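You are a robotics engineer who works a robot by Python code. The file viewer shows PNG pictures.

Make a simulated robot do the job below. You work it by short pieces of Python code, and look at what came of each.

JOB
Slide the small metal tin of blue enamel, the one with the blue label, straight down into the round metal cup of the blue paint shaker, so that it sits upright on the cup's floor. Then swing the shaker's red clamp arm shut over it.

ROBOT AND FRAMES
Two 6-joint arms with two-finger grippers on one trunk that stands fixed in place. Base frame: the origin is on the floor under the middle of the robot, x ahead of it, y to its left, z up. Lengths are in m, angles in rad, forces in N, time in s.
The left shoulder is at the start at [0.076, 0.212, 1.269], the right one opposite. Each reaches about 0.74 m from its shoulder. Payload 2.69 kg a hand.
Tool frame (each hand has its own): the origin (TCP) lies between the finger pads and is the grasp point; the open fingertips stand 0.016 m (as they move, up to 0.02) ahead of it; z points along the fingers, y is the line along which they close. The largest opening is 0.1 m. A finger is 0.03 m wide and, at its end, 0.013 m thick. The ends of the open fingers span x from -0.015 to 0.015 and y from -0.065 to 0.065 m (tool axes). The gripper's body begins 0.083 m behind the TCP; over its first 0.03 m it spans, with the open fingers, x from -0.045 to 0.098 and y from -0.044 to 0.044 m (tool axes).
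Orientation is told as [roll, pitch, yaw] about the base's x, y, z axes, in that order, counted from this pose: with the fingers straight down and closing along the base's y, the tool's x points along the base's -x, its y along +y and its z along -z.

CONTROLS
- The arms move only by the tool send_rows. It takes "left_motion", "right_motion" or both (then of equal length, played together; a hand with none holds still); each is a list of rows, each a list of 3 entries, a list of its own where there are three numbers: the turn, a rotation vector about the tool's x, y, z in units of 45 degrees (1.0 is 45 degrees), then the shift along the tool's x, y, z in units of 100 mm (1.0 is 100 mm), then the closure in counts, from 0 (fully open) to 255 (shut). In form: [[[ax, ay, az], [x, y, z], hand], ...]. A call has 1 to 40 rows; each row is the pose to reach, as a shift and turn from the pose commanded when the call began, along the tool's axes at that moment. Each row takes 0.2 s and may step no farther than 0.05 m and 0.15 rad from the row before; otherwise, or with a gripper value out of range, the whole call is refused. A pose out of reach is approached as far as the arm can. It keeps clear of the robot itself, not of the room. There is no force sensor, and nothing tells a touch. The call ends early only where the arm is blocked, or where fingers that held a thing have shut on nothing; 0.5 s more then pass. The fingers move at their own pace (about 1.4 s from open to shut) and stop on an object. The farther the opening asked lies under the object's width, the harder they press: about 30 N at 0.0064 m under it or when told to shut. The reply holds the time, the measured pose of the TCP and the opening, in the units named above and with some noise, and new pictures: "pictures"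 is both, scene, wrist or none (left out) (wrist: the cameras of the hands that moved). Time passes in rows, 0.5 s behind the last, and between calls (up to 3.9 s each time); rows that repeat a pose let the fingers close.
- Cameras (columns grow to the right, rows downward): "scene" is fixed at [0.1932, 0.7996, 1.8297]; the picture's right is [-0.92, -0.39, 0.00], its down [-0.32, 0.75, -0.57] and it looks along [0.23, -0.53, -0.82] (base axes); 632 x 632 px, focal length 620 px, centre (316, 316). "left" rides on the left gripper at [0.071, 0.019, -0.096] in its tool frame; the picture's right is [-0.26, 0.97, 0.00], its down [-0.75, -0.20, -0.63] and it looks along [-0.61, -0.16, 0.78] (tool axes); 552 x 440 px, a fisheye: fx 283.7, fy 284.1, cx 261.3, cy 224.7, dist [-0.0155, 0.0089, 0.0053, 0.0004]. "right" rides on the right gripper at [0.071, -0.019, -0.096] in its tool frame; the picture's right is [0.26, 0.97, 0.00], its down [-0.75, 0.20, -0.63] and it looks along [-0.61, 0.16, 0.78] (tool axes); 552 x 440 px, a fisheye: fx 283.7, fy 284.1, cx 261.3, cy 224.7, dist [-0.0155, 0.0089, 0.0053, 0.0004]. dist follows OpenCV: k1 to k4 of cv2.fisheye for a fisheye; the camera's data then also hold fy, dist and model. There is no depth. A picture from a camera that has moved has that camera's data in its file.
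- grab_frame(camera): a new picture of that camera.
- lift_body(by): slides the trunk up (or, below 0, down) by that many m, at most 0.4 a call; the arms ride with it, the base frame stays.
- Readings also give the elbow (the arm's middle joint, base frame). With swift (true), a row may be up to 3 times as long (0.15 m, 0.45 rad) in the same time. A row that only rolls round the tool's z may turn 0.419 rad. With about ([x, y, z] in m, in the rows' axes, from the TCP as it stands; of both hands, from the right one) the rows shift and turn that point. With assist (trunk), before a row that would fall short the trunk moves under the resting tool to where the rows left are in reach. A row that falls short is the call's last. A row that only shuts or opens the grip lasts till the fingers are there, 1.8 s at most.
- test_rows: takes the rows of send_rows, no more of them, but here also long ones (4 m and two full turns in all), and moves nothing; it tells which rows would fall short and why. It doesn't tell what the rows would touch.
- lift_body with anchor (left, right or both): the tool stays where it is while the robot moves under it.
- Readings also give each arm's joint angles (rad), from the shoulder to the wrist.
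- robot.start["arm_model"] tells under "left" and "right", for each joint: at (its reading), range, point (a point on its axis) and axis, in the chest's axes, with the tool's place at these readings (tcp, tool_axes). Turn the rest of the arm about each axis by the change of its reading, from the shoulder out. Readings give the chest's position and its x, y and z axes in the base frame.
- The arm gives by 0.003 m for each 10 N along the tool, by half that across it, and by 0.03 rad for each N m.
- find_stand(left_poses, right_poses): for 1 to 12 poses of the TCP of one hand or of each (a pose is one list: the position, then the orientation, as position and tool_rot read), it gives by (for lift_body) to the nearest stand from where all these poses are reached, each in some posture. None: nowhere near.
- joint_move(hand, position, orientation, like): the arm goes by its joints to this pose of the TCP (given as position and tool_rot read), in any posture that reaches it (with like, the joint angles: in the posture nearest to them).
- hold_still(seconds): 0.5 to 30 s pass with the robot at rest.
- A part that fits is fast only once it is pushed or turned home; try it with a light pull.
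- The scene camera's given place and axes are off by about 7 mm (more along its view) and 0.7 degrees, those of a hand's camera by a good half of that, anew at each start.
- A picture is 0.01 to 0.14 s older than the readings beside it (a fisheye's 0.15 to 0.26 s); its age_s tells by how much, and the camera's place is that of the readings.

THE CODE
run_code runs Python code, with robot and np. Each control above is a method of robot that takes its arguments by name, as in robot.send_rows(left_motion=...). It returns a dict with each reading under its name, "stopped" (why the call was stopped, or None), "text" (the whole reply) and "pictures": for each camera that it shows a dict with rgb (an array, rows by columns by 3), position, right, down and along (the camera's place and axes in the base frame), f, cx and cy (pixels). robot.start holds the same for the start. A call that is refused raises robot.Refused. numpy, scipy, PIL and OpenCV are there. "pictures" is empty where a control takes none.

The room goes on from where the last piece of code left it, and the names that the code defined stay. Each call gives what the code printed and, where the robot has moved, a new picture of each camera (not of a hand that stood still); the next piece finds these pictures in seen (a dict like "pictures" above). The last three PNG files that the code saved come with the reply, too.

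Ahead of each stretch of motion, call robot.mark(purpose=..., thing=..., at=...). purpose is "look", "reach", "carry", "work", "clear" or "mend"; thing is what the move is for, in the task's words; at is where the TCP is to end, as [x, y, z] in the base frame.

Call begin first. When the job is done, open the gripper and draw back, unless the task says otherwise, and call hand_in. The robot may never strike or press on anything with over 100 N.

Request:
begin()

```text
The code runs in /workdir/runs/start0.
time: 0.0
left_position: [0.2568, 0.2822, 1.3029]
left_tool_rot: [-0.003, -0.002, -0.001]
left_gripper_width: 0.1002
left_joint angles: [0.346, 2.412, 0.0, 1.983, -0.665, 1.581, -2.772]
left_elbow: [0.0515, 0.4049, 1.4836]
right_position: [0.5253, 0.0128, 1.2812]
right_tool_rot: [0.001, -0.001, 0.0]
right_gripper_width: 0.1001
right_joint angles: [1.984, 0.11, 0.0, 0.122, -2.73, 2.011, -2.772]
right_elbow: [0.3339, -0.1108, 1.4091]
trunk travel left (down, up): [-0.826, 0.114]
chest position: [-0.001, -0.0004, 1.2678]
chest axes: [[1.0, 0.0, -0.0001], [0.0, 1.0, -0.0002], [0.0001, 0.0002, 1.0]]
at 0 s; pictures: scene, right, left
```

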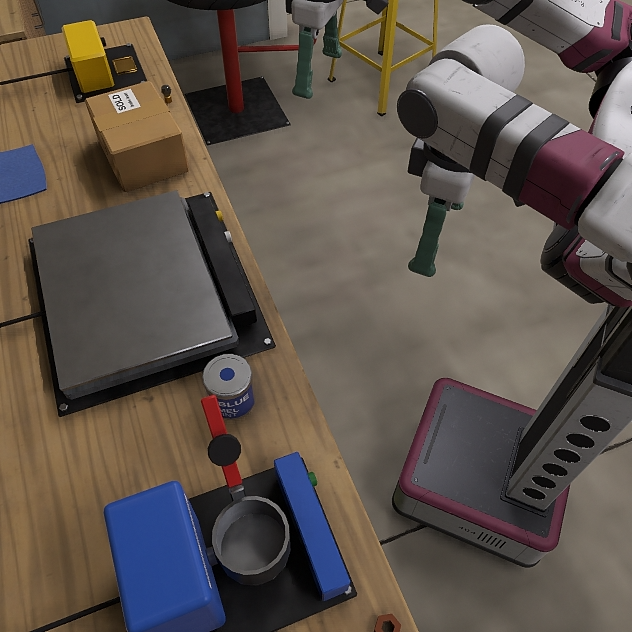

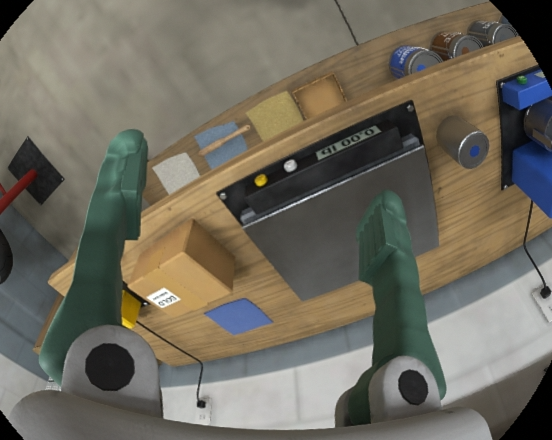

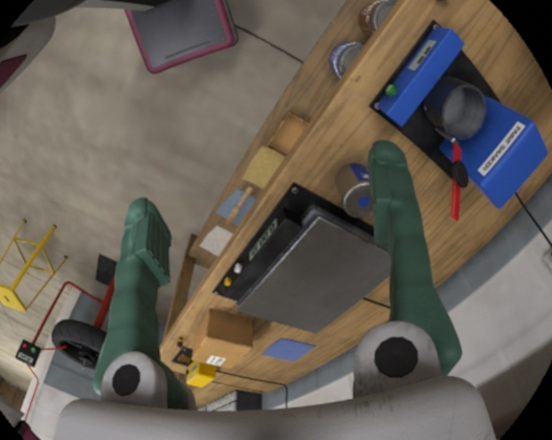

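```python
from PIL import Image
import cv2, json
S=robot.start
for k,v in S.items():
    if k!='pictures': print(k, v)
for k,p in S['pictures'].items():
    print(k,{a:b for a,b in p.items() if a!='rgb'})
def crop(p,box,name,s=4):
    im=Image.fromarray(p['rgb']).crop(box); im=im.resize((im.width*s,im.height*s),Image.BICUBIC); im.save(name)
P0=S['pictures']
crop(P0['scene'],(90,330,390,632),'a.png',4)
crop(P0['left'],(320,0,552,240),'b.png',5)
crop(P0['right'],(372,0,552,220),'c.png',5)
```

```text
stopped None
text time: 0.0
left_position: [0.2568, 0.2822, 1.3029]
left_tool_rot: [-0.003, -0.002, -0.001]
left_gripper_width: 0.1002
left_joint angles: [0.346, 2.412, 0.0, 1.983, -0.665, 1.581, -2.772]
left_elbow: [0.0515, 0.4049, 1.4836]
right_position: [0.5253, 0.0128, 1.2812]
right_tool_rot: [0.001, -0.001, 0.0]
right_gripper_width: 0.1001
right_joint angles: [1.984, 0.11, 0.0, 0.122, -2.73, 2.011, -2.772]
right_elbow: [0.3339, -0.1108, 1.4091]
trunk travel left (down, up): [-0.826, 0.114]
chest position: [-0.001, -0.0004, 1.2678]
chest axes: [[1.0, 0.0, -0.0001], [0.0, 1.0, -0.0002], [0.0001, 0.0002, 1.0]]
time 0.0
left_position [0.2568, 0.2822, 1.3029]
left_tool_rot [-0.003, -0.002, -0.001]
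left_gripper_width 0.1002
left_joint angles [0.346, 2.412, 0.0, 1.983, -0.665, 1.581, -2.772]
left_elbow [0.0515, 0.4049, 1.4836]
right_position [0.5253, 0.0128, 1.2812]
right_tool_rot [0.001, -0.001, 0.0]
right_gripper_width 0.1001
right_joint angles [1.984, 0.11, 0.0, 0.122, -2.73, 2.011, -2.772]
right_elbow [0.3339, -0.1108, 1.4091]
trunk travel left (down, up) [-0.826, 0.114]
chest position [-0.001, -0.0004, 1.2678]
chest axes [[1.0, 0.0, -0.0001], [0.0, 1.0, -0.0002], [0.0001, 0.0002, 1.0]]
arm_model {'left': {'at': [0.34627, 2.41187, 0.0, 1.98304, -0.66532, 1.5804, -2.77088], 'range': [[-1.15192, 2.96706], [-0.40143, 2.56563], [0.0, 0.0], [0.03491, 2.51327], [-2.86234, 2.86234], [-2.00713, 2.00713], [-3.00197, 3.00197]], 'point': [[0.0698, 0.1478, 0.0001], [0.0763, 0.2117, 0.0012], [0.0612, 0.27, 0.063], [0.0519, 0.4033, 0.2161], [0.128, 0.3919, 0.2385], [0.2565, 0.2808, 0.2402], [0.2565, 0.2808, 0.1852]], 'axis': [[0.0, -0.9553, -0.2957], [0.9406, -0.1003, 0.3243], [0.0, 0.0, 0.0], [0.291, 0.7304, -0.6179], [-0.9319, 0.3626, -0.0101], [0.3627, 0.9319, -0.0007], [-0.0002, 0.0008, 1.0]], 'slides': [False, False, False, False, False, False, False], 'tcp': [0.2565, 0.2807, 0.0352], 'tool_axes': [[-1.0, 0.0004, -0.0002], [0.0004, 1.0, -0.0008], [0.0002, -0.0008, -1.0]]}, 'right': {'at': [1.98496, 0.10996, 0.0, 0.12147, -2.72917, 2.00992, -2.77106], 'range': [[-1.15192, 2.96706], [-0.40143, 2.56563], [0.0, 0.0], [0.03491, 2.51327], [-2.86234, 2.86234], [-2.00713, 2.00713], [-3.00197, 3.00197]], 'point': [[0.0698, -0.1482, 0.0], [0.0872, -0.2046, 0.0255], [0.1648, -0.1789, 0.0532], [0.3347, -0.1117, 0.1421], [0.4122, -0.0934, 0.1513], [0.5266, 0.0121, 0.2194], [0.5266, 0.0121, 0.1644]], 'axis': [[0.0, -0.9554, 0.2954], [0.4025, -0.2704, -0.8746], [0.0, 0.0, 0.0], [0.1729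, -0.9157, 0.3627], [0.8435, 0.3278, 0.4254], [-0.3622, 0.9321, 0.0001], [0.0002, 0.0002, -1.0]], 'slides': [False, False, False, False, False, False, False], 'tcp': [0.5267, 0.0122, 0.0144], 'tool_axes': [[-1.0, -0.0001, -0.0002], [-0.0001, 1.0, 0.0002], [0.0002, 0.0002, -1.0]]}}
scene {'position': array([0.1932, 0.7996, 1.8297]), 'right': array([-0.9196, -0.3929,  0.    ]), 'down': array([-0.3218,  0.7531, -0.5739]), 'along': array([ 0.2255, -0.5277, -0.819 ]), 'f': 620.1, 'cx': 316.0, 'cy': 316.0, 'age_s': 0.046}
right {'position': array([ 0.456 , -0.0053,  1.3781]), 'right': array([-2.582e-01,  9.661e-01, -1.000e-04]), 'down': array([0.7501, 0.2005, 0.6302]), 'along': array([ 0.6088,  0.1628, -0.7764]), 'f': 283.7, 'cx': 261.3, 'cy': 224.7, 'fy': 284.1, 'dist': array([-0.0155,  0.0089,  0.0053,  0.0004]), 'model': 'fisheye', 'age_s': 0.236}
left {'position': array([0.1867, 0.2998, 1.3976]), 'right': array([2.592e-01, 9.659e-01, 2.000e-04]), 'down': array([ 0.7496, -0.2013,  0.6306]), 'along': array([ 0.609 , -0.1633, -0.7762]), 'f': 283.7, 'cx': 261.3, 'cy': 224.7, 'fy': 284.1, 'dist': array([-0.0155,  0.0089,  0.0053,  0.0004]), 'model': 'fisheye', 'age_s': 0.208}
at 0 s; pictures: a.png, b.png, c.png
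```

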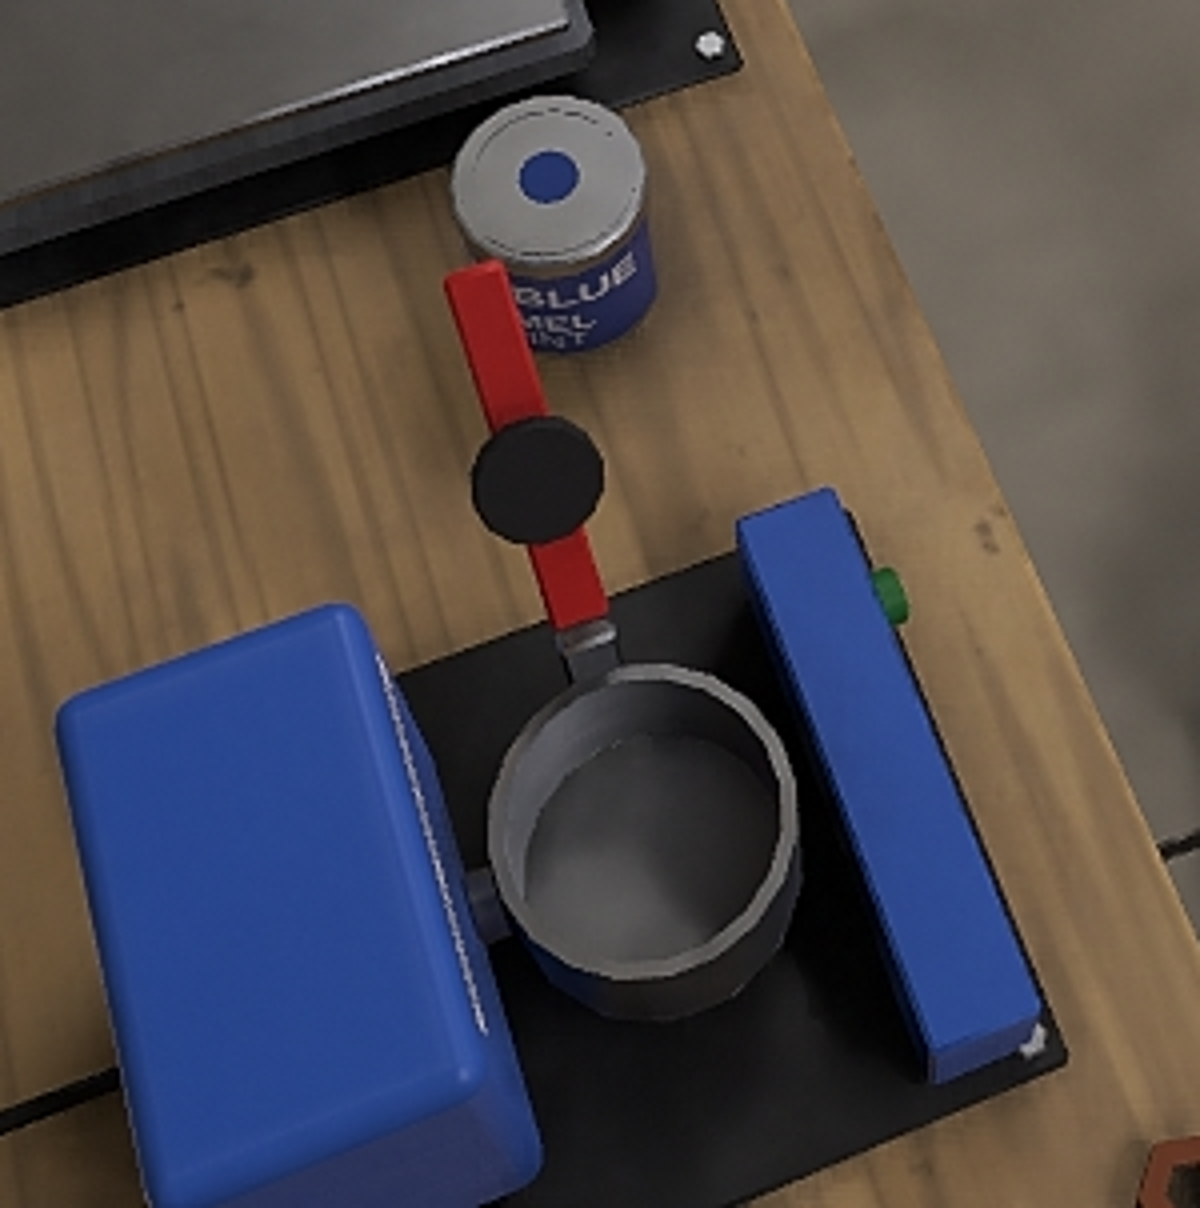

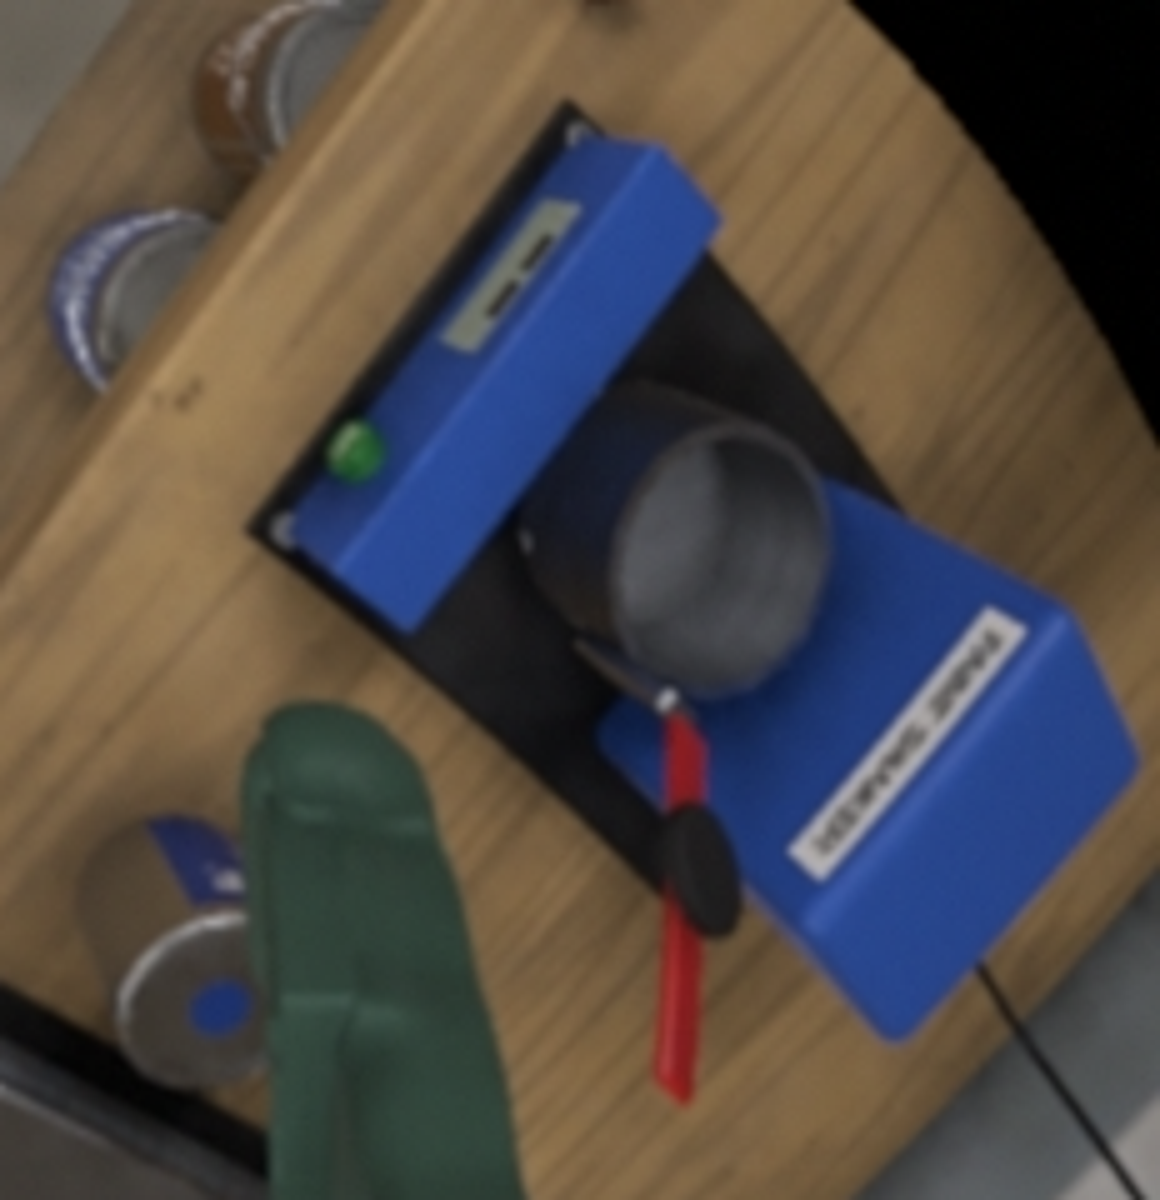

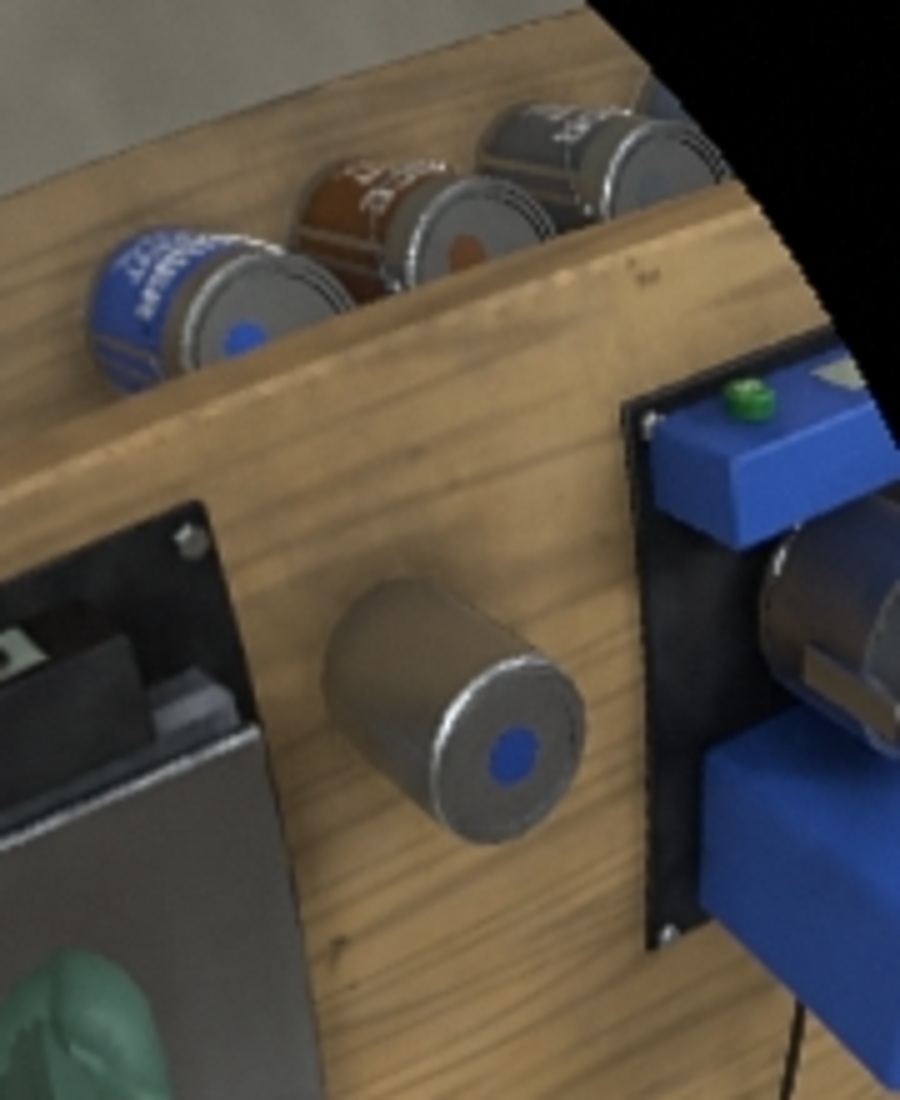

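```python
from scipy.spatial.transform import Rotation as Rot
from scipy.optimize import least_squares
def ray(p,u,v):
    if p.get('model')=='fisheye':
        K=np.array([[p['f'],0,p['cx']],[0,p['fy'],p['cy']],[0,0,1.]])
        x=(u-p['cx'])/p['f']; y=(v-p['cy'])/p['fy']; td=np.hypot(x,y); th=td; k=p['dist']
        for i in range(20):
            th=td/(1+k[0]*th**2+k[1]*th**4+k[2]*th**6+k[3]*th**8)
        d=np.array([x/td*np.sin(th),y/td*np.sin(th),np.cos(th)])
    else:
        d=np.array([(u-p['cx'])/p['f'],(v-p['cy'])/p['f'],1.])
    w=d[0]*np.array(p['right'])+d[1]*np.array(p['down'])+d[2]*np.array(p['along'])
    return np.array(p['position']),w/np.linalg.norm(w)
def proj(p,X):
    X=np.atleast_2d(X)-np.array(p['position'])
    x=X@p['right'];y=X@p['down'];z=X@p['along']
    if p.get('model')=='fisheye':
        r=np.hypot(x,y); th=np.arctan2(r,z);k=p['dist']
        td=th*(1+k[0]*th**2+k[1]*th**4+k[2]*th**6+k[3]*th**8)
        return np.c_[p['cx']+p['f']*td*x/r,p['cy']+p['fy']*td*y/r]
    return np.c_[p['cx']+p['f']*x/z,p['cy']+p['f']*y/z]
def tri(obs):
    A=np.zeros((3,3));b=np.zeros(3);R=[]
    for p,u,v in obs:
        o,d=ray(p,u,v);M=np.eye(3)-np.outer(d,d);A+=M;b+=M@o;R.append((o,M))
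    X=np.linalg.solve(A,b)
    return X.round(4),[round(np.linalg.norm(M@(X-o)),4) for o,M in R]
def onz(p,u,v,z):
    o,d=ray(p,u,v);return (o+d*(z-o[2])/d[2]).round(4)
sc=lambda x,y:(P0['scene'],90+x/4-.5,330+y/4-.5)
le=lambda x,y:(P0['left'],320+x/5-.5,y/5-.5)
ri=lambda x,y:(P0['right'],372+x/5-.5,y/5-.5)
print('tin dot',tri([sc(549,177),le(220,1007),ri(514,756)]))
print('green',tri([sc(893,595),le(354,450),ri(749,398)]))
print('scale bolt',tri([sc(709,45),ri(189,540),(P0['left'],295,189)]))
print('shaker bolt near',tri([le(283,530),ri(650,424)]))
print('shaker plate corner near',tri([le(246,527),ri(621,404)]))
print('shaker plate corner far',tri([le(567,96),sc(1068,1058)]))
print('shaker bolt far',tri([le(577,133),sc(1034,1043)]))
print('pad',tri([sc(538,480),le(702,870)]))
print('tip',tri([sc(473,268),le(675,1095)]))
print('hinge',tri([sc(587,635),le(668,700)]))
print('cup rim centre',tri([sc(643,820),le(720,560)]))
print('panel corner',tri([sc(738,522),le(410,632),ri(738,548)]))
print('panel corner2',tri([sc(833,488),le(338,585),ri(733,460)]))
```

```text
tin dot (array([0.5049, 0.4097, 0.9835]), [np.float64(0.0061), np.float64(0.0009), np.float64(0.0068)])
green (array([0.321 , 0.493 , 0.9324]), [np.float64(0.0079), np.float64(0.0002), np.float64(0.0079)])
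scale bolt (array([0.4993, 0.2867, 0.9053]), [np.float64(0.0074), np.float64(0.0081), np.float64(0.0008)])
shaker bolt near (array([0.3502, 0.4665, 0.9135]), [np.float64(0.0038), np.float64(0.0038)])
shaker plate corner near (array([0.3497, 0.4549, 0.9047]), [np.float64(0.004), np.float64(0.004)])
shaker plate corner far (array([0.206 , 0.6132, 0.8992]), [np.float64(0.0055), np.float64(0.0055)])
shaker bolt far (array([0.2193, 0.614 , 0.9021]), [np.float64(0.0048), np.float64(0.0048)])
pad (array([0.4264, 0.5534, 1.0715]), [np.float64(0.0022), np.float64(0.0022)])
tip (array([0.4631, 0.5158, 1.1258]), [np.float64(0.0014), np.float64(0.0014)])
hinge (array([0.4016, 0.5768, 1.0101]), [np.float64(0.0047), np.float64(0.0047)])
cup rim centre (array([0.3632, 0.6175, 0.9823]), [np.float64(0.0039), np.float64(0.0039)])
panel corner (array([0.3813, 0.4989, 0.9577]), [np.float64(0.0073), np.float64(0.0008), np.float64(0.008)])
panel corner2 (array([0.3558, 0.4718, 0.959 ]), [np.float64(0.0065), np.float64(0.0041), np.float64(0.0098)])
at 0 s; pictures: none, as the robot has not moved
```

```python
def avg(cam,n=6):
    fs=[]
    for i in range(n):
        r=robot.grab_frame(camera=cam); fs.append(r['pictures'][cam])
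    p=dict(fs[-1]); p['rgb']=np.mean([f['rgb'].astype(float) for f in fs],0).round().astype(np.uint8)
    for k in ['position','right','down','along']: p[k]=np.mean([f[k] for f in fs],0)
    return p,r
A0={}
for c in ['scene','left','right']:
    A0[c],r=avg(c,4)
    print({k:v for k,v in A0[c].items() if k!='rgb'})
print(r['text'])
def crop(p,box,name,s=4,g=1.0):
    a=(255*(p['rgb']/255.)**g).astype(np.uint8)
    im=Image.fromarray(a).crop(box); im=im.resize((im.width*s,im.height*s),Image.BICUBIC); im.save(name)
crop(A0['scene'],(180,460,320,600),'a.png',8,0.65)
crop(A0['scene'],(170,340,300,480),'b.png',8,0.7)
crop(A0['scene'],(270,0,500,290),'c.png',4,0.8)
```

```text
{'position': array([0.1932, 0.7996, 1.8297]), 'right': array([-0.9196, -0.3929,  0.    ]), 'down': array([-0.3218,  0.7531, -0.5739]), 'along': array([ 0.2255, -0.5277, -0.819 ]), 'f': 620.1, 'cx': 316.0, 'cy': 316.0, 'age_s': 0.046}
{'position': array([0.1867, 0.2998, 1.3976]), 'right': array([2.592e-01, 9.659e-01, 2.000e-04]), 'down': array([ 0.7496, -0.2013,  0.6306]), 'along': array([ 0.609 , -0.1633, -0.7762]), 'f': 283.7, 'cx': 261.3, 'cy': 224.7, 'fy': 284.1, 'dist': array([-0.0155,  0.0089,  0.0053,  0.0004]), 'model': 'fisheye', 'age_s': 0.208}
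{'position': array([ 0.456 , -0.0053,  1.3781]), 'right': array([-2.582e-01,  9.661e-01, -1.000e-04]), 'down': array([0.7501, 0.2005, 0.6302]), 'along': array([ 0.6088,  0.1628, -0.7764]), 'f': 283.7, 'cx': 261.3, 'cy': 224.7, 'fy': 284.1, 'dist': array([-0.0155,  0.0089,  0.0053,  0.0004]), 'model': 'fisheye', 'age_s': 0.236}
taken
at 0 s; pictures: a.png, b.png, c.png
```

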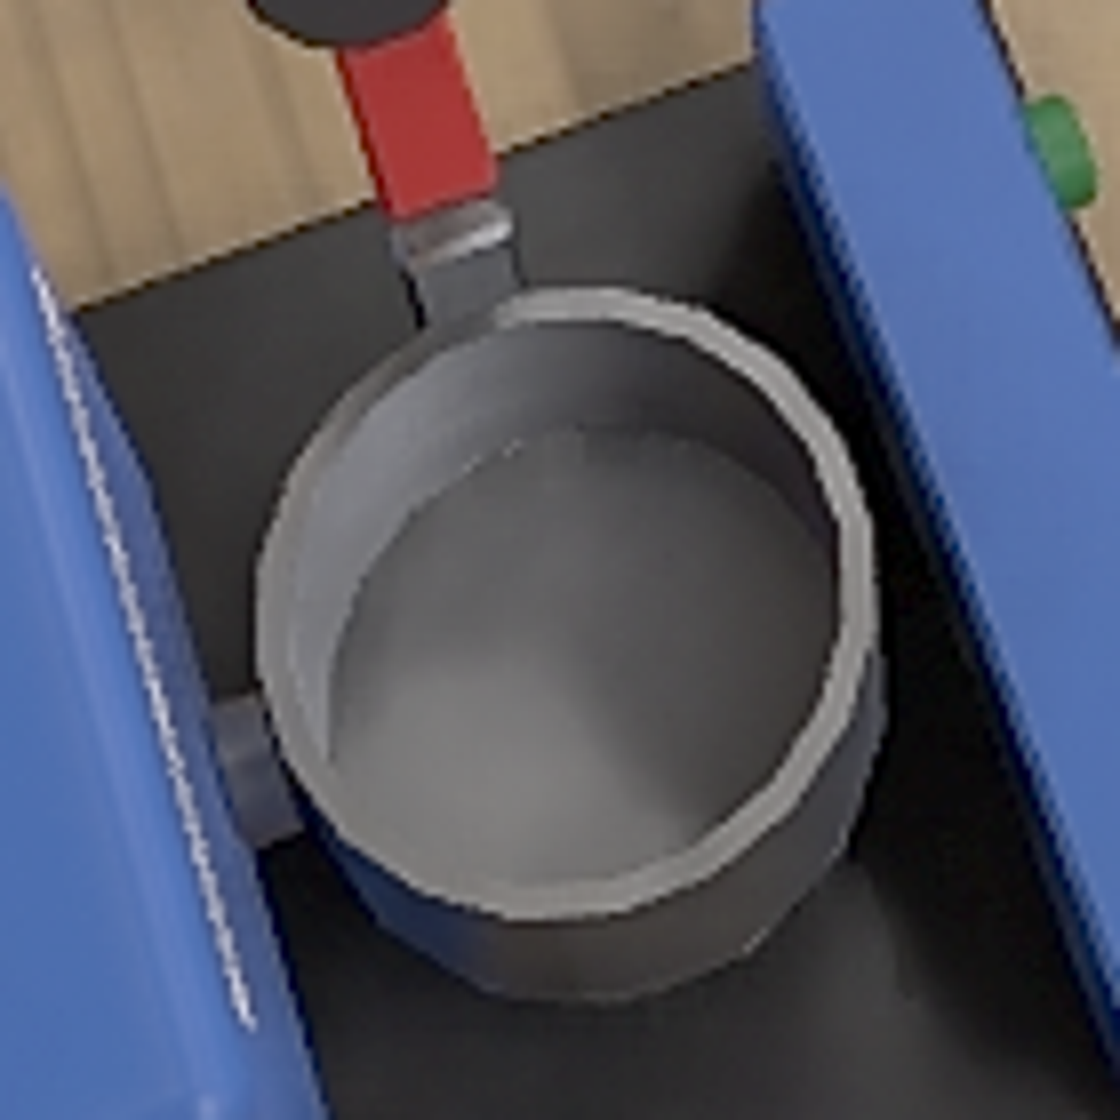

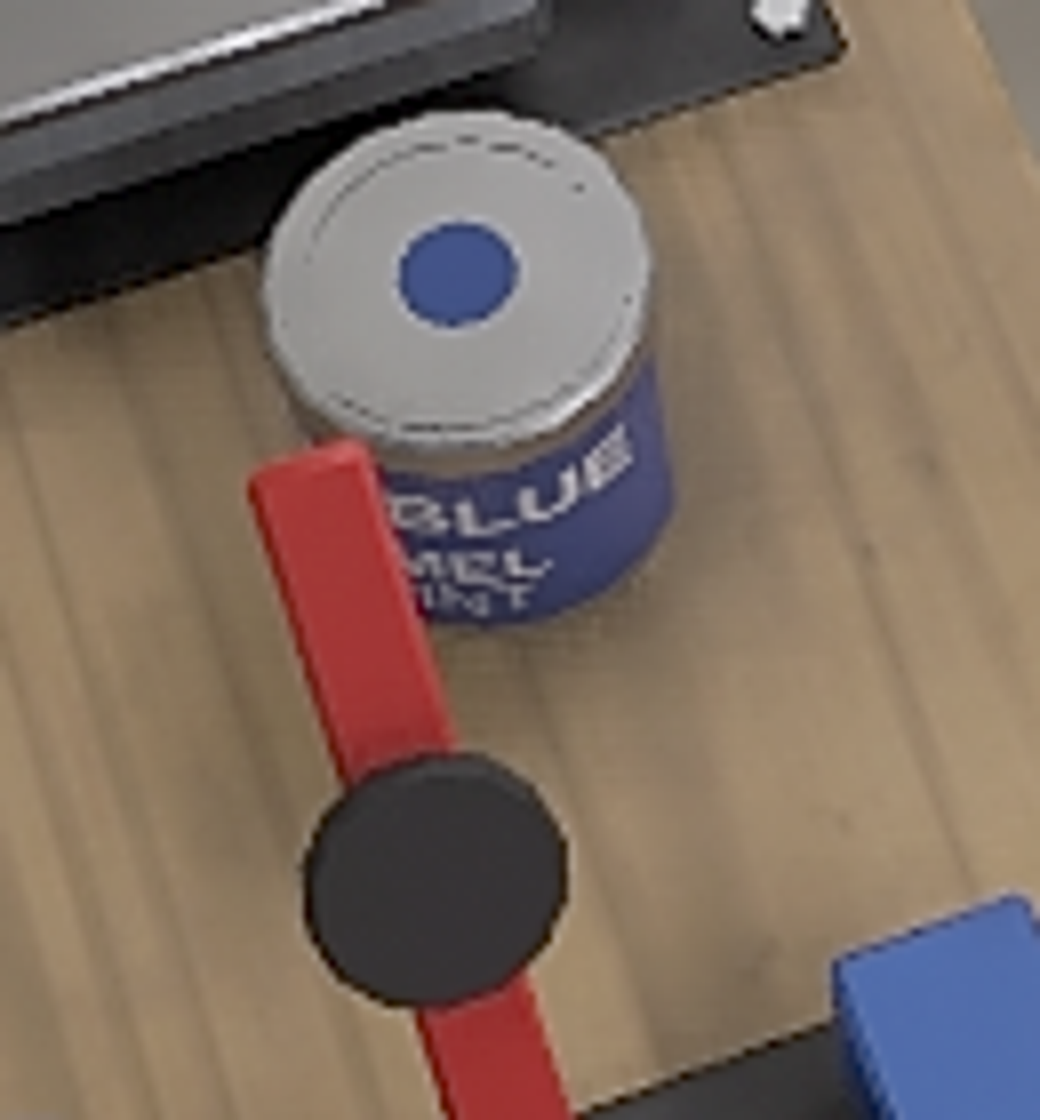

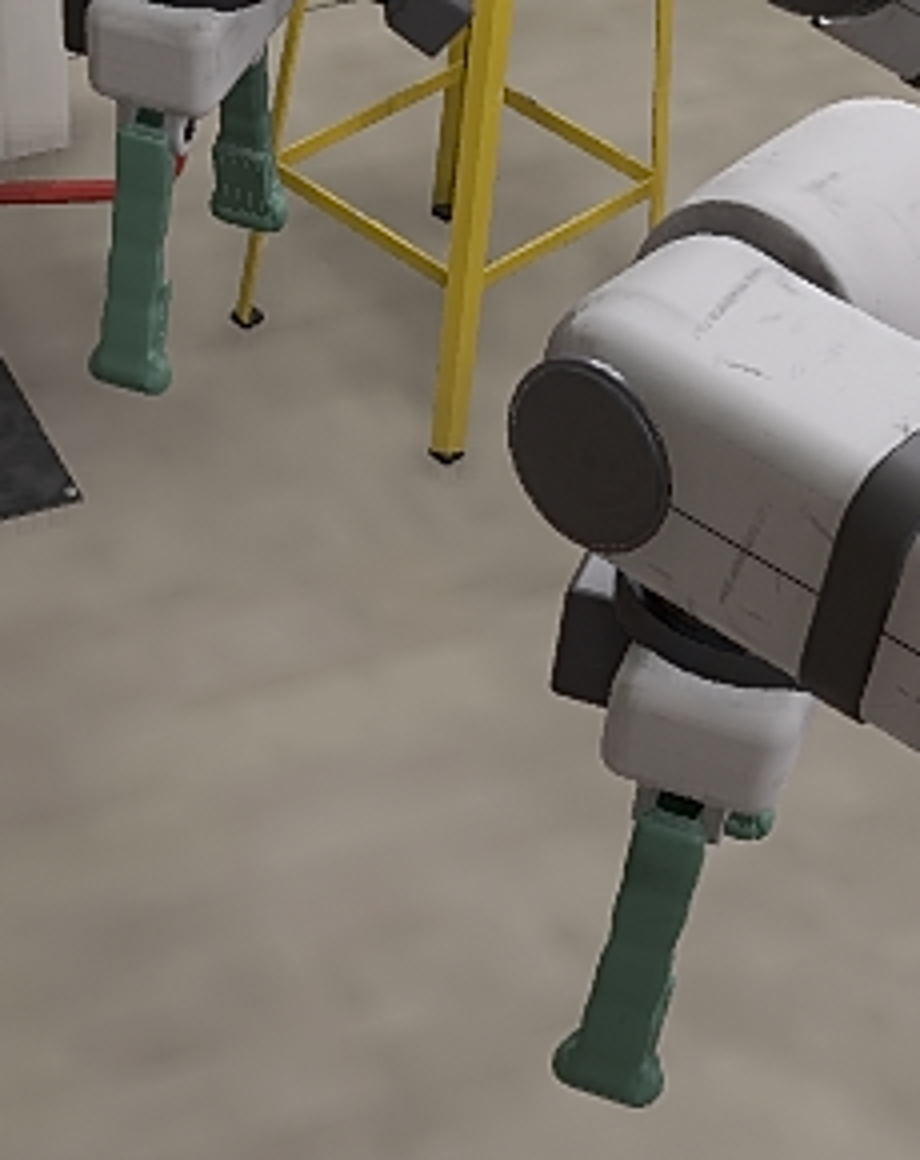

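```python
crop(A0['right'],(20,110,480,440),'a.png',3,0.7)
crop(A0['left'],(60,120,520,440),'b.png',3,0.7)
crop(A0['scene'],(275,0,365,110),'c.png',10,0.7)
```

```text
at 0 s; pictures: a.png, b.png, c.png
```

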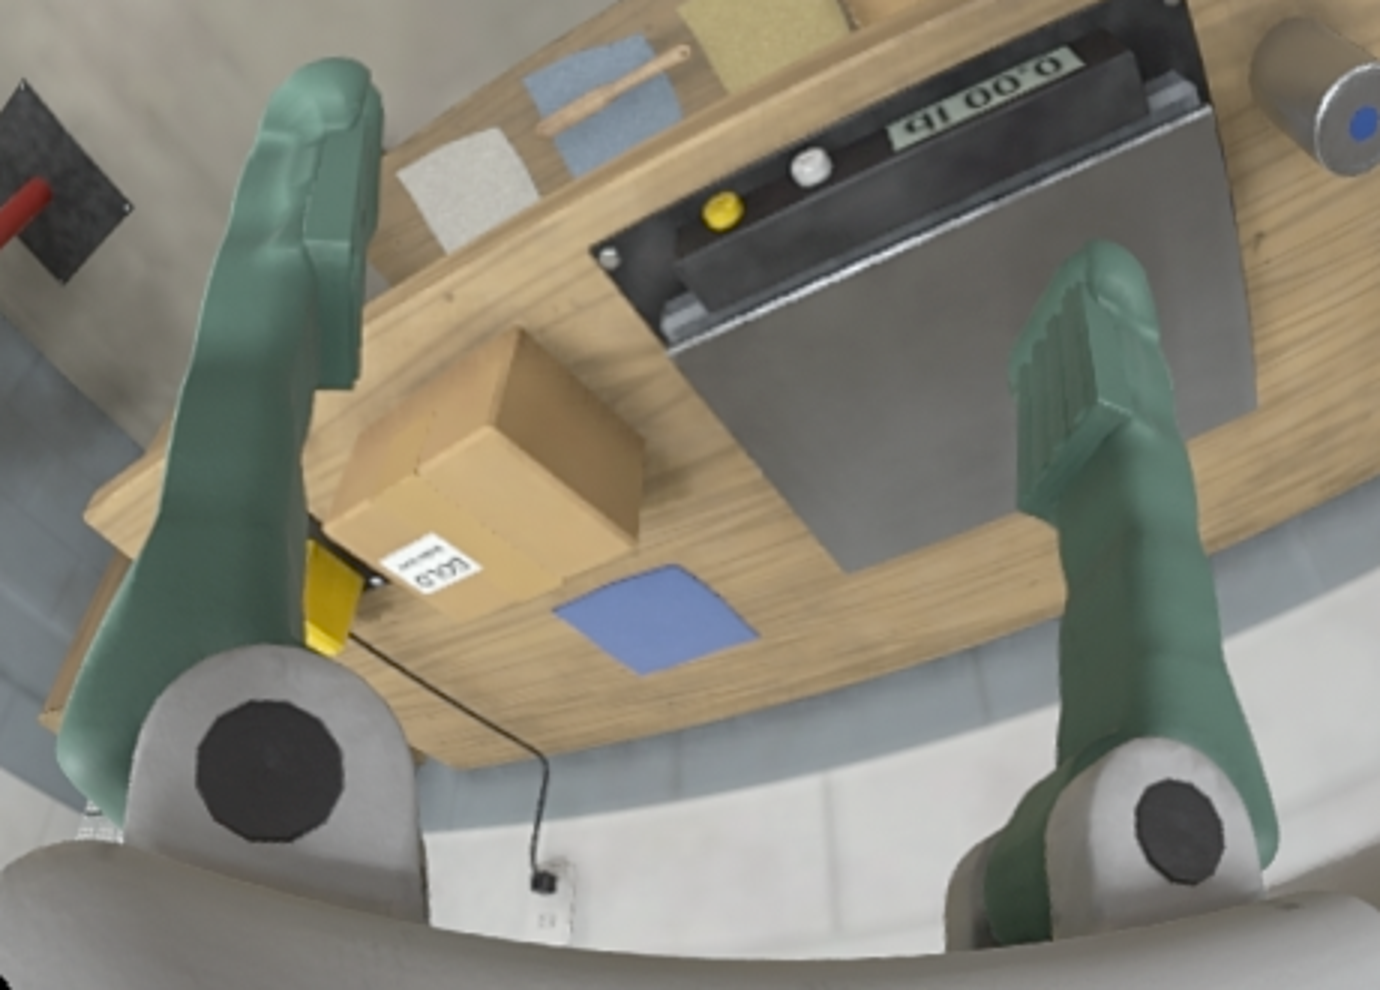

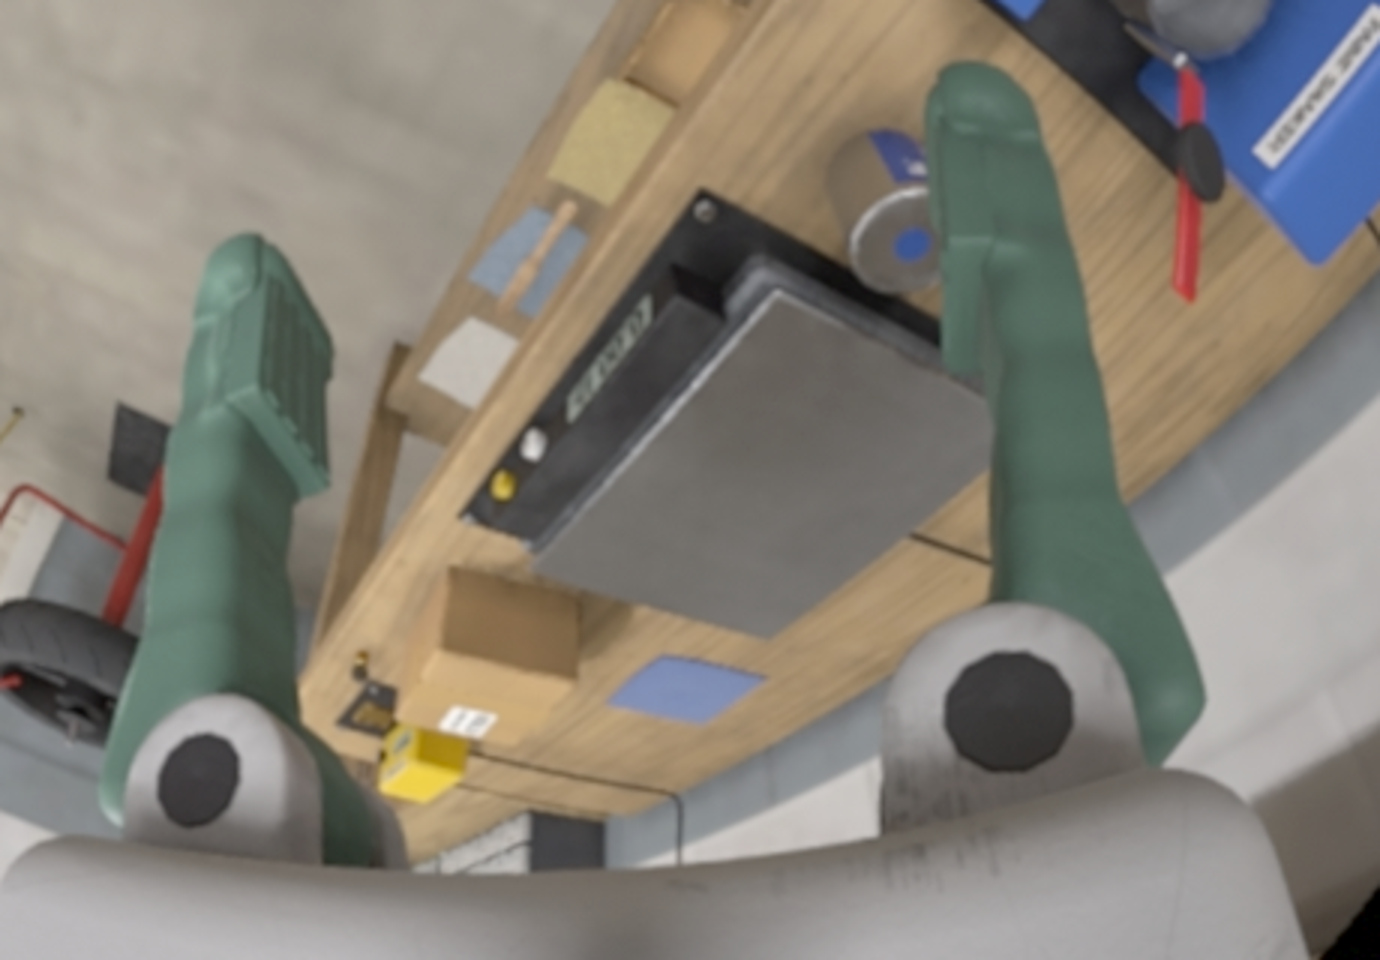

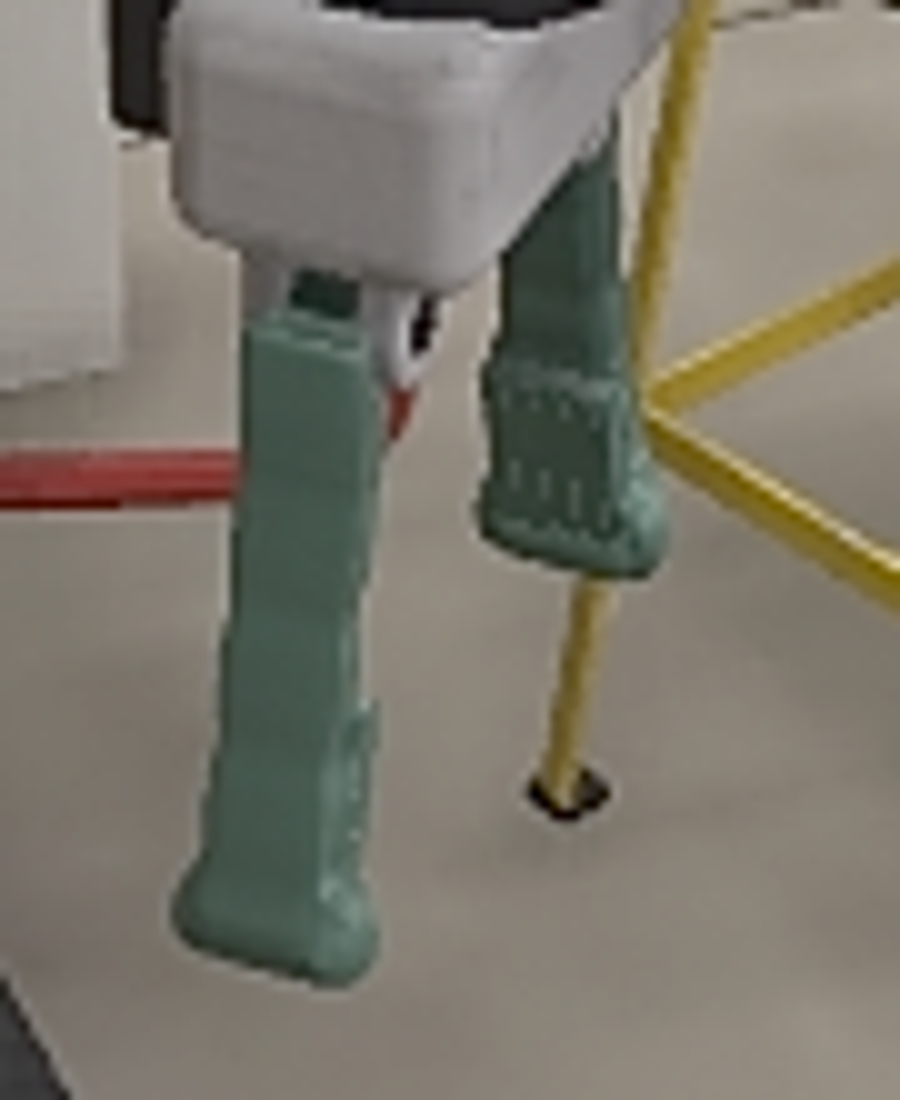

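```python
R0=np.diag([-1.,1,-1])
def Rt(rpy): return Rot.from_euler('xyz',rpy).as_matrix()@R0
def totool(p,pos,rpy):
    R=Rt(rpy);q=dict(p);q['position']=R.T@(p['position']-np.array(pos))
    for k in ['right','down','along']: q[k]=R.T@p[k]
    return q
def mirror(q):
    m=dict(q)
    for k in ['position','right','down','along']: m[k]=q[k]*np.array([1,-1,1])
    return m
qr=totool(A0['right'],S['right_position'],[0,0,0]); print(qr['position']); qr['position']=np.array([.071,-.019,-.096])
ql=totool(A0['left'],S['left_position'],[0,0,0]); print(ql['position']); ql['position']=np.array([.071,.019,-.096])
f=lambda x,y:(20+x/3-.5,110+y/3-.5)
g=lambda x,y:(60+x/3-.5,120+y/3-.5)
for n,a,b in [('pivot',(270,771),(1180,831)),('pad top near',(352,242),(1098,402)),('pad top far',(355,388),(1019,510)),('pad low near',(364,112),(1081,283)),('tip',(335,58),(1103,240))]:
    print('R',n,tri([(qr,*f(*a)),(mirror(qr),*f(*b))]))
for n,a,b in [('pivot',(1009,711),(198,780)),('pad top near',(945,243),(259,388)),('pad top far',(945,372),(329,484)),('pad low near',(938,115),(268,277)),('tip',(972,62),(245,233))]:
    print('L',n,tri([(ql,*g(*a)),(mirror(ql),*g(*b))]))
```

```text
[ 0.0693 -0.0181 -0.0969]
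[ 0.0701  0.0176 -0.0947]
R pivot (array([ 0.017 , -0.0343, -0.0788]), [np.float64(0.0003), np.float64(0.0003)])
R pad top near (array([ 0.0136, -0.048 , -0.0183]), [np.float64(0.0001), np.float64(0.0001)])
R pad top far (array([-0.0096, -0.0481, -0.018 ]), [np.float64(0.0001), np.float64(0.0001)])
R pad low near (array([ 0.0121, -0.0596,  0.0164]), [np.float64(0.0003), np.float64(0.0003)])
R tip (array([ 0.0121, -0.0725,  0.0354]), [np.float64(0.0001), np.float64(0.0001)])
L pivot (array([ 0.0146,  0.032 , -0.0752]), [np.float64(0.0), np.float64(0.0)])
L pad top near (array([ 0.0134,  0.0424, -0.0224]), [np.float64(0.0001), np.float64(0.0001)])
L pad top far (array([-0.0065,  0.0423, -0.0223]), [np.float64(0.0001), np.float64(0.0001)])
L pad low near (array([0.0134, 0.0509, 0.0051]), [np.float64(0.0005), np.float64(0.0005)])
L tip (array([0.0126, 0.0628, 0.0226]), [np.float64(0.0001), np.float64(0.0001)])
at 0 s; pictures: none, as the robot has not moved
```

```python
a8=lambda x,y:(180+x/8-.5,460+y/8-.5)
b8=lambda x,y:(170+x/8-.5,340+y/8-.5)
s4=lambda x,y:sc(x,y)[1:]; l5=lambda x,y:le(x,y)[1:]; r5=lambda x,y:ri(x,y)[1:]
V={'S':('scene',A0['scene']),'L0':('left',A0['left']),'R0':('right',A0['right'])}
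OBS={
'dot':{'S':b8(458,274),'L0':l5(220,1007),'R0':r5(514,756)},
'green':{'S':a8(1076,149),'L0':l5(354,447),'R0':r5(749,394)},
'sbolt':{'S':s4(709,45),'L0':g(705,209),'R0':r5(189,540)},
'scorner':{'S':b8(848,45),'L0':g(700,186),'R0':r5(201,499)},
'sbolt2':{'S':(207,195),'R0':f(609,258)},
'yellow':{'L0':g(503,486),'R0':f(722,210),'S':(219.5,214.5)},
'white':{'L0':g(532,444),'R0':f(811,167),'S':(228,236)},
'pbolt':{'L0':l5(283,530),'R0':r5(650,424)},
'pcorner':{'L0':l5(246,527),'R0':r5(621,404)},
'pcorner2':{'L0':l5(567,96),'S':s4(1068,1058)},
'pbolt2':{'L0':l5(577,133),'S':s4(1034,1043)},
'panel1':{'S':b8(833,963),'L0':l5(410,634),'R0':r5(738,549)},
'pad':{'S':b8(436,886),'L0':l5(706,868)},
'tip':{'S':b8(305,455),'L0':l5(675,1095)},
'hinge':{'S':a8(452,232),'L0':l5(677,708)},
'h1':{'S':s4(345,612),'L0':l5(808,922)},
'h2':{'S':s4(472,1080),'L0':l5(1060,605)},
'h3':{'S':s4(60,705),'L0':l5(895,1042)},
}
def corr(p,c):
    B=np.c_[p['right'],p['down'],p['along']]
    U,_,Vt=np.linalg.svd(B);B=U@Vt
    q=dict(p);q['position']=p['position']+B@c[:3];B2=B@Rot.from_rotvec(c[3:]).as_matrix()
    q['right'],q['down'],q['along']=B2.T
    return q
KN=[] # known points (view, X, uv, sigma)
cams=['scene','left','right']
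def BA(verbose=True):
    names=list(OBS)
    X0=np.array([tri([(V[v][1],*uv) for v,uv in OBS[n].items()])[0] for n in names])
    def un(x):
        C={c:x[6*i:6*i+6] for i,c in enumerate(cams)}
        return C,{v:corr(p,C[c]) for v,(c,p) in V.items()},x[18:].reshape(-1,3)
    def res(x):
        C,W,X=un(x);r=[]
        for n,Xi in zip(names,X):
            for v,uv in OBS[n].items(): r+=list((proj(W[v],Xi)[0]-uv)/0.6)
        for v,Xk,uv,s in KN: r+=list((proj(W[v],Xk)[0]-uv)/s)
        r+=list(C['scene']/np.array([.004,.004,.007,.007,.007,.007]))
        for c in ['left','right']: r+=list(C[c]/np.array([.0025,.0025,.004,.004,.004,.004]))
        return np.array(r)
    s=least_squares(res,np.r_[np.zeros(18),X0.ravel()],loss='soft_l1',x_scale=0.01)
    C,W,X=un(s.x)
    if verbose:
        for c in C: print(c,C[c].round(4))
        for n,Xi in zip(names,X): print(n,Xi.round(4),{v:(proj(W[v],Xi)[0]-uv).round(1).tolist() for v,uv in OBS[n].items()})
    return C,W,dict(zip(names,X))
C,W,X=BA()
def circ(p,uvs,z):
    Q=np.array([onz(p,u,v,z)[:2] for u,v in uvs])
    s=least_squares(lambda c:np.linalg.norm(Q-c[:2],axis=1)-c[2],np.r_[Q.mean(0),.04]);return s.x.round(4),np.abs(s.fun).max().round(4)
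rim_out=[a8(*q) for q in [(256,600),(290,470),(380,358),(520,292),(620,288),(740,334),(830,430),(872,530),(878,630),(845,740),(790,820),(720,880),(620,916),(510,920),(410,888),(330,828),(272,720)]]
rim_in=[a8(*q) for q in [(520,324),(610,322),(700,350),(780,420),(835,520),(841,620),(815,720),(760,800),(700,848),(610,880),(510,884),(430,858),(360,808)]]
floor=[a8(*q) for q in [(330,740),(335,660),(365,580),(420,505),(510,447),(590,428),(680,434),(760,470),(820,530)]]
for z in [.975,.98,.985]: print(z,circ(W['S'],rim_out,z),circ(W['S'],rim_in,z))
for z in [.915,.92,.925,.93,.935]: print('floor',z,circ(W['S'],floor,z))
top=[b8(*q) for q in [(264,285),(285,205),(350,138),(460,110),(560,130),(630,195),(651,270),(625,355),(550,425),(450,449),(350,430),(290,370)]]
print('top',circ(W['S'],top,X['dot'][2]-.002))
bot=[b8(*q) for q in [(440,622),(500,627),(560,616),(620,584),(660,540)]]
for z in [.89,.895,.9,.905]: print('bot',z,[np.linalg.norm(onz(W['S'],*uv,z)[:2]-X['dot'][:2]).round(4) for uv in bot])
```

```text
scene [ 0.0038 -0.0013 -0.0028  0.0025  0.0057 -0.0084]
left [-0.0008 -0.0007  0.0002 -0.0002 -0.0057  0.0006]
right [ 0.0008  0.0016  0.0049 -0.0017  0.0007  0.0026]
dot [0.5028 0.4052 0.9857] {'S': [-0.0, -0.1], 'L0': [0.2, -0.0], 'R0': [-0.1, -0.1]}
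green [0.3182 0.4881 0.9349] {'S': [-0.4, -0.1], 'L0': [-0.1, -0.2], 'R0': [0.2, -0.2]}
sbolt [0.4966 0.2825 0.9098] {'S': [0.5, 0.3], 'L0': [0.1, 0.3], 'R0': [-0.1, 0.2]}
scorner [0.4803 0.2825 0.9058] {'S': [0.2, 0.2], 'L0': [-0.1, 0.3], 'R0': [-0.0, 0.1]}
sbolt2 [0.775  0.0019 0.9074] {'S': [-0.2, -0.2], 'R0': [0.1, -0.3]}
yellow [0.7089 0.0618 0.9315] {'L0': [-0.6, -0.2], 'R0': [0.1, 0.3], 'S': [-0.0, 0.1]}
white [0.6672 0.1044 0.9296] {'L0': [0.2, 0.1], 'R0': [-0.1, -0.1], 'S': [0.0, -0.0]}
pbolt [0.3532 0.4663 0.9113] {'L0': [-0.1, -0.0], 'R0': [0.0, 0.1]}
pcorner [0.3527 0.4546 0.9027] {'L0': [-0.1, -0.1], 'R0': [0.0, 0.1]}
pcorner2 [0.2011 0.6066 0.9036] {'L0': [-0.0, 0.3], 'S': [0.2, 0.1]}
pbolt2 [0.2141 0.6074 0.9065] {'L0': [0.0, -0.2], 'S': [-0.1, -0.1]}
panel1 [0.3803 0.4946 0.9595] {'S': [-0.2, -0.2], 'L0': [0.1, -0.5], 'R0': [-0.1, 0.1]}
pad [0.4197 0.5485 1.0745] {'S': [-0.1, -0.2], 'L0': [0.1, -0.3]}
tip [0.4571 0.5101 1.1279] {'S': [-0.1, -0.2], 'L0': [0.1, -0.3]}
hinge [0.3958 0.5717 1.0173] {'S': [0.2, 0.1], 'L0': [-0.1, 0.3]}
h1 [0.4584 0.608  1.0632] {'S': [-0.0, -0.0], 'L0': [0.0, -0.0]}
h2 [0.354  0.7129 1.061 ] {'S': [0.3, 0.2], 'L0': [-0.1, 1.0]}
h3 [0.5235 0.6694 1.0647] {'S': [0.0, 0.0], 'L0': [-0.0, 0.1]}
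0.975 (array([0.3598, 0.6078, 0.0528]), np.float64(0.001)) (array([0.36  , 0.6081, 0.047 ]), np.float64(0.0009))
0.98 (array([0.3588, 0.6089, 0.0525]), np.float64(0.001)) (array([0.359 , 0.6092, 0.0468]), np.float64(0.0009))
0.985 (array([0.3578, 0.6101, 0.0522]), np.float64(0.001)) (array([0.358 , 0.6103, 0.0465]), np.float64(0.0009))
floor 0.915 (array([0.3582, 0.608 , 0.0484]), np.float64(0.0002))
floor 0.92 (array([0.3572, 0.6091, 0.0482]), np.float64(0.0002))
floor 0.925 (array([0.3563, 0.6101, 0.0479]), np.float64(0.0002))
floor 0.93 (array([0.3555, 0.6111, 0.0475]), np.float64(0.0002))
floor 0.935 (array([0.3545, 0.6122, 0.0474]), np.float64(0.0002))
top (array([0.5035, 0.4047, 0.0382]), np.float64(0.0012))
bot 0.89 [np.float64(0.0307), np.float64(0.0296), np.float64(0.03), np.float64(0.0319), np.float64(0.0343)]
bot 0.895 [np.float64(0.0328), np.float64(0.032), np.float64(0.0325), np.float64(0.0339), np.float64(0.0355)]
bot 0.9 [np.float64(0.0349), np.float64(0.0345), np.float64(0.035), np.float64(0.036), np.float64(0.0369)]
bot 0.905 [np.float64(0.037), np.float64(0.0369), np.float64(0.0375), np.float64(0.0381), np.float64(0.0385)]
at 0 s; pictures: none, as the robot has not moved
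```

```python
from PIL import ImageDraw
def circle(c,r,z,n=72):
    t=np.linspace(0,2*np.pi,n);return np.c_[c[0]+r*np.cos(t),c[1]+r*np.sin(t),np.full(n,z)]
def over(p,box,name,s,gm,curves):
    a=(255*(p['rgb']/255.)**gm).astype(np.uint8)
    im=Image.fromarray(a).crop(box); im=im.resize((im.width*s,im.height*s),Image.BICUBIC);d=ImageDraw.Draw(im)
    for Xs,col in curves:
        for u,v in proj(p,Xs):
            x=(u+.5-box[0])*s;y=(v+.5-box[1])*s;d.ellipse((x-1.5,y-1.5,x+1.5,y+1.5),fill=col)
    im.save(name)
cur=[]
for z,col in [(.975,'red'),(.985,'lime')]:
    c=circ(W['S'],rim_out,z)[0];cur.append((circle(c,c[2],z),col))
over(W['L0'],(410,60,510,160),'a.png',11,.6,cur)
over(W['L0'],(410,60,510,160),'b.png',11,.6,[])
over(W['R0'],(425,105,500,180),'c.png',12,.7,[(circle([.5032,.405],.038,.984),'red'),(circle([.5032,.405],.0375,.903),'lime')])
```

```text
at 0 s; pictures: a.png, b.png, c.png
```

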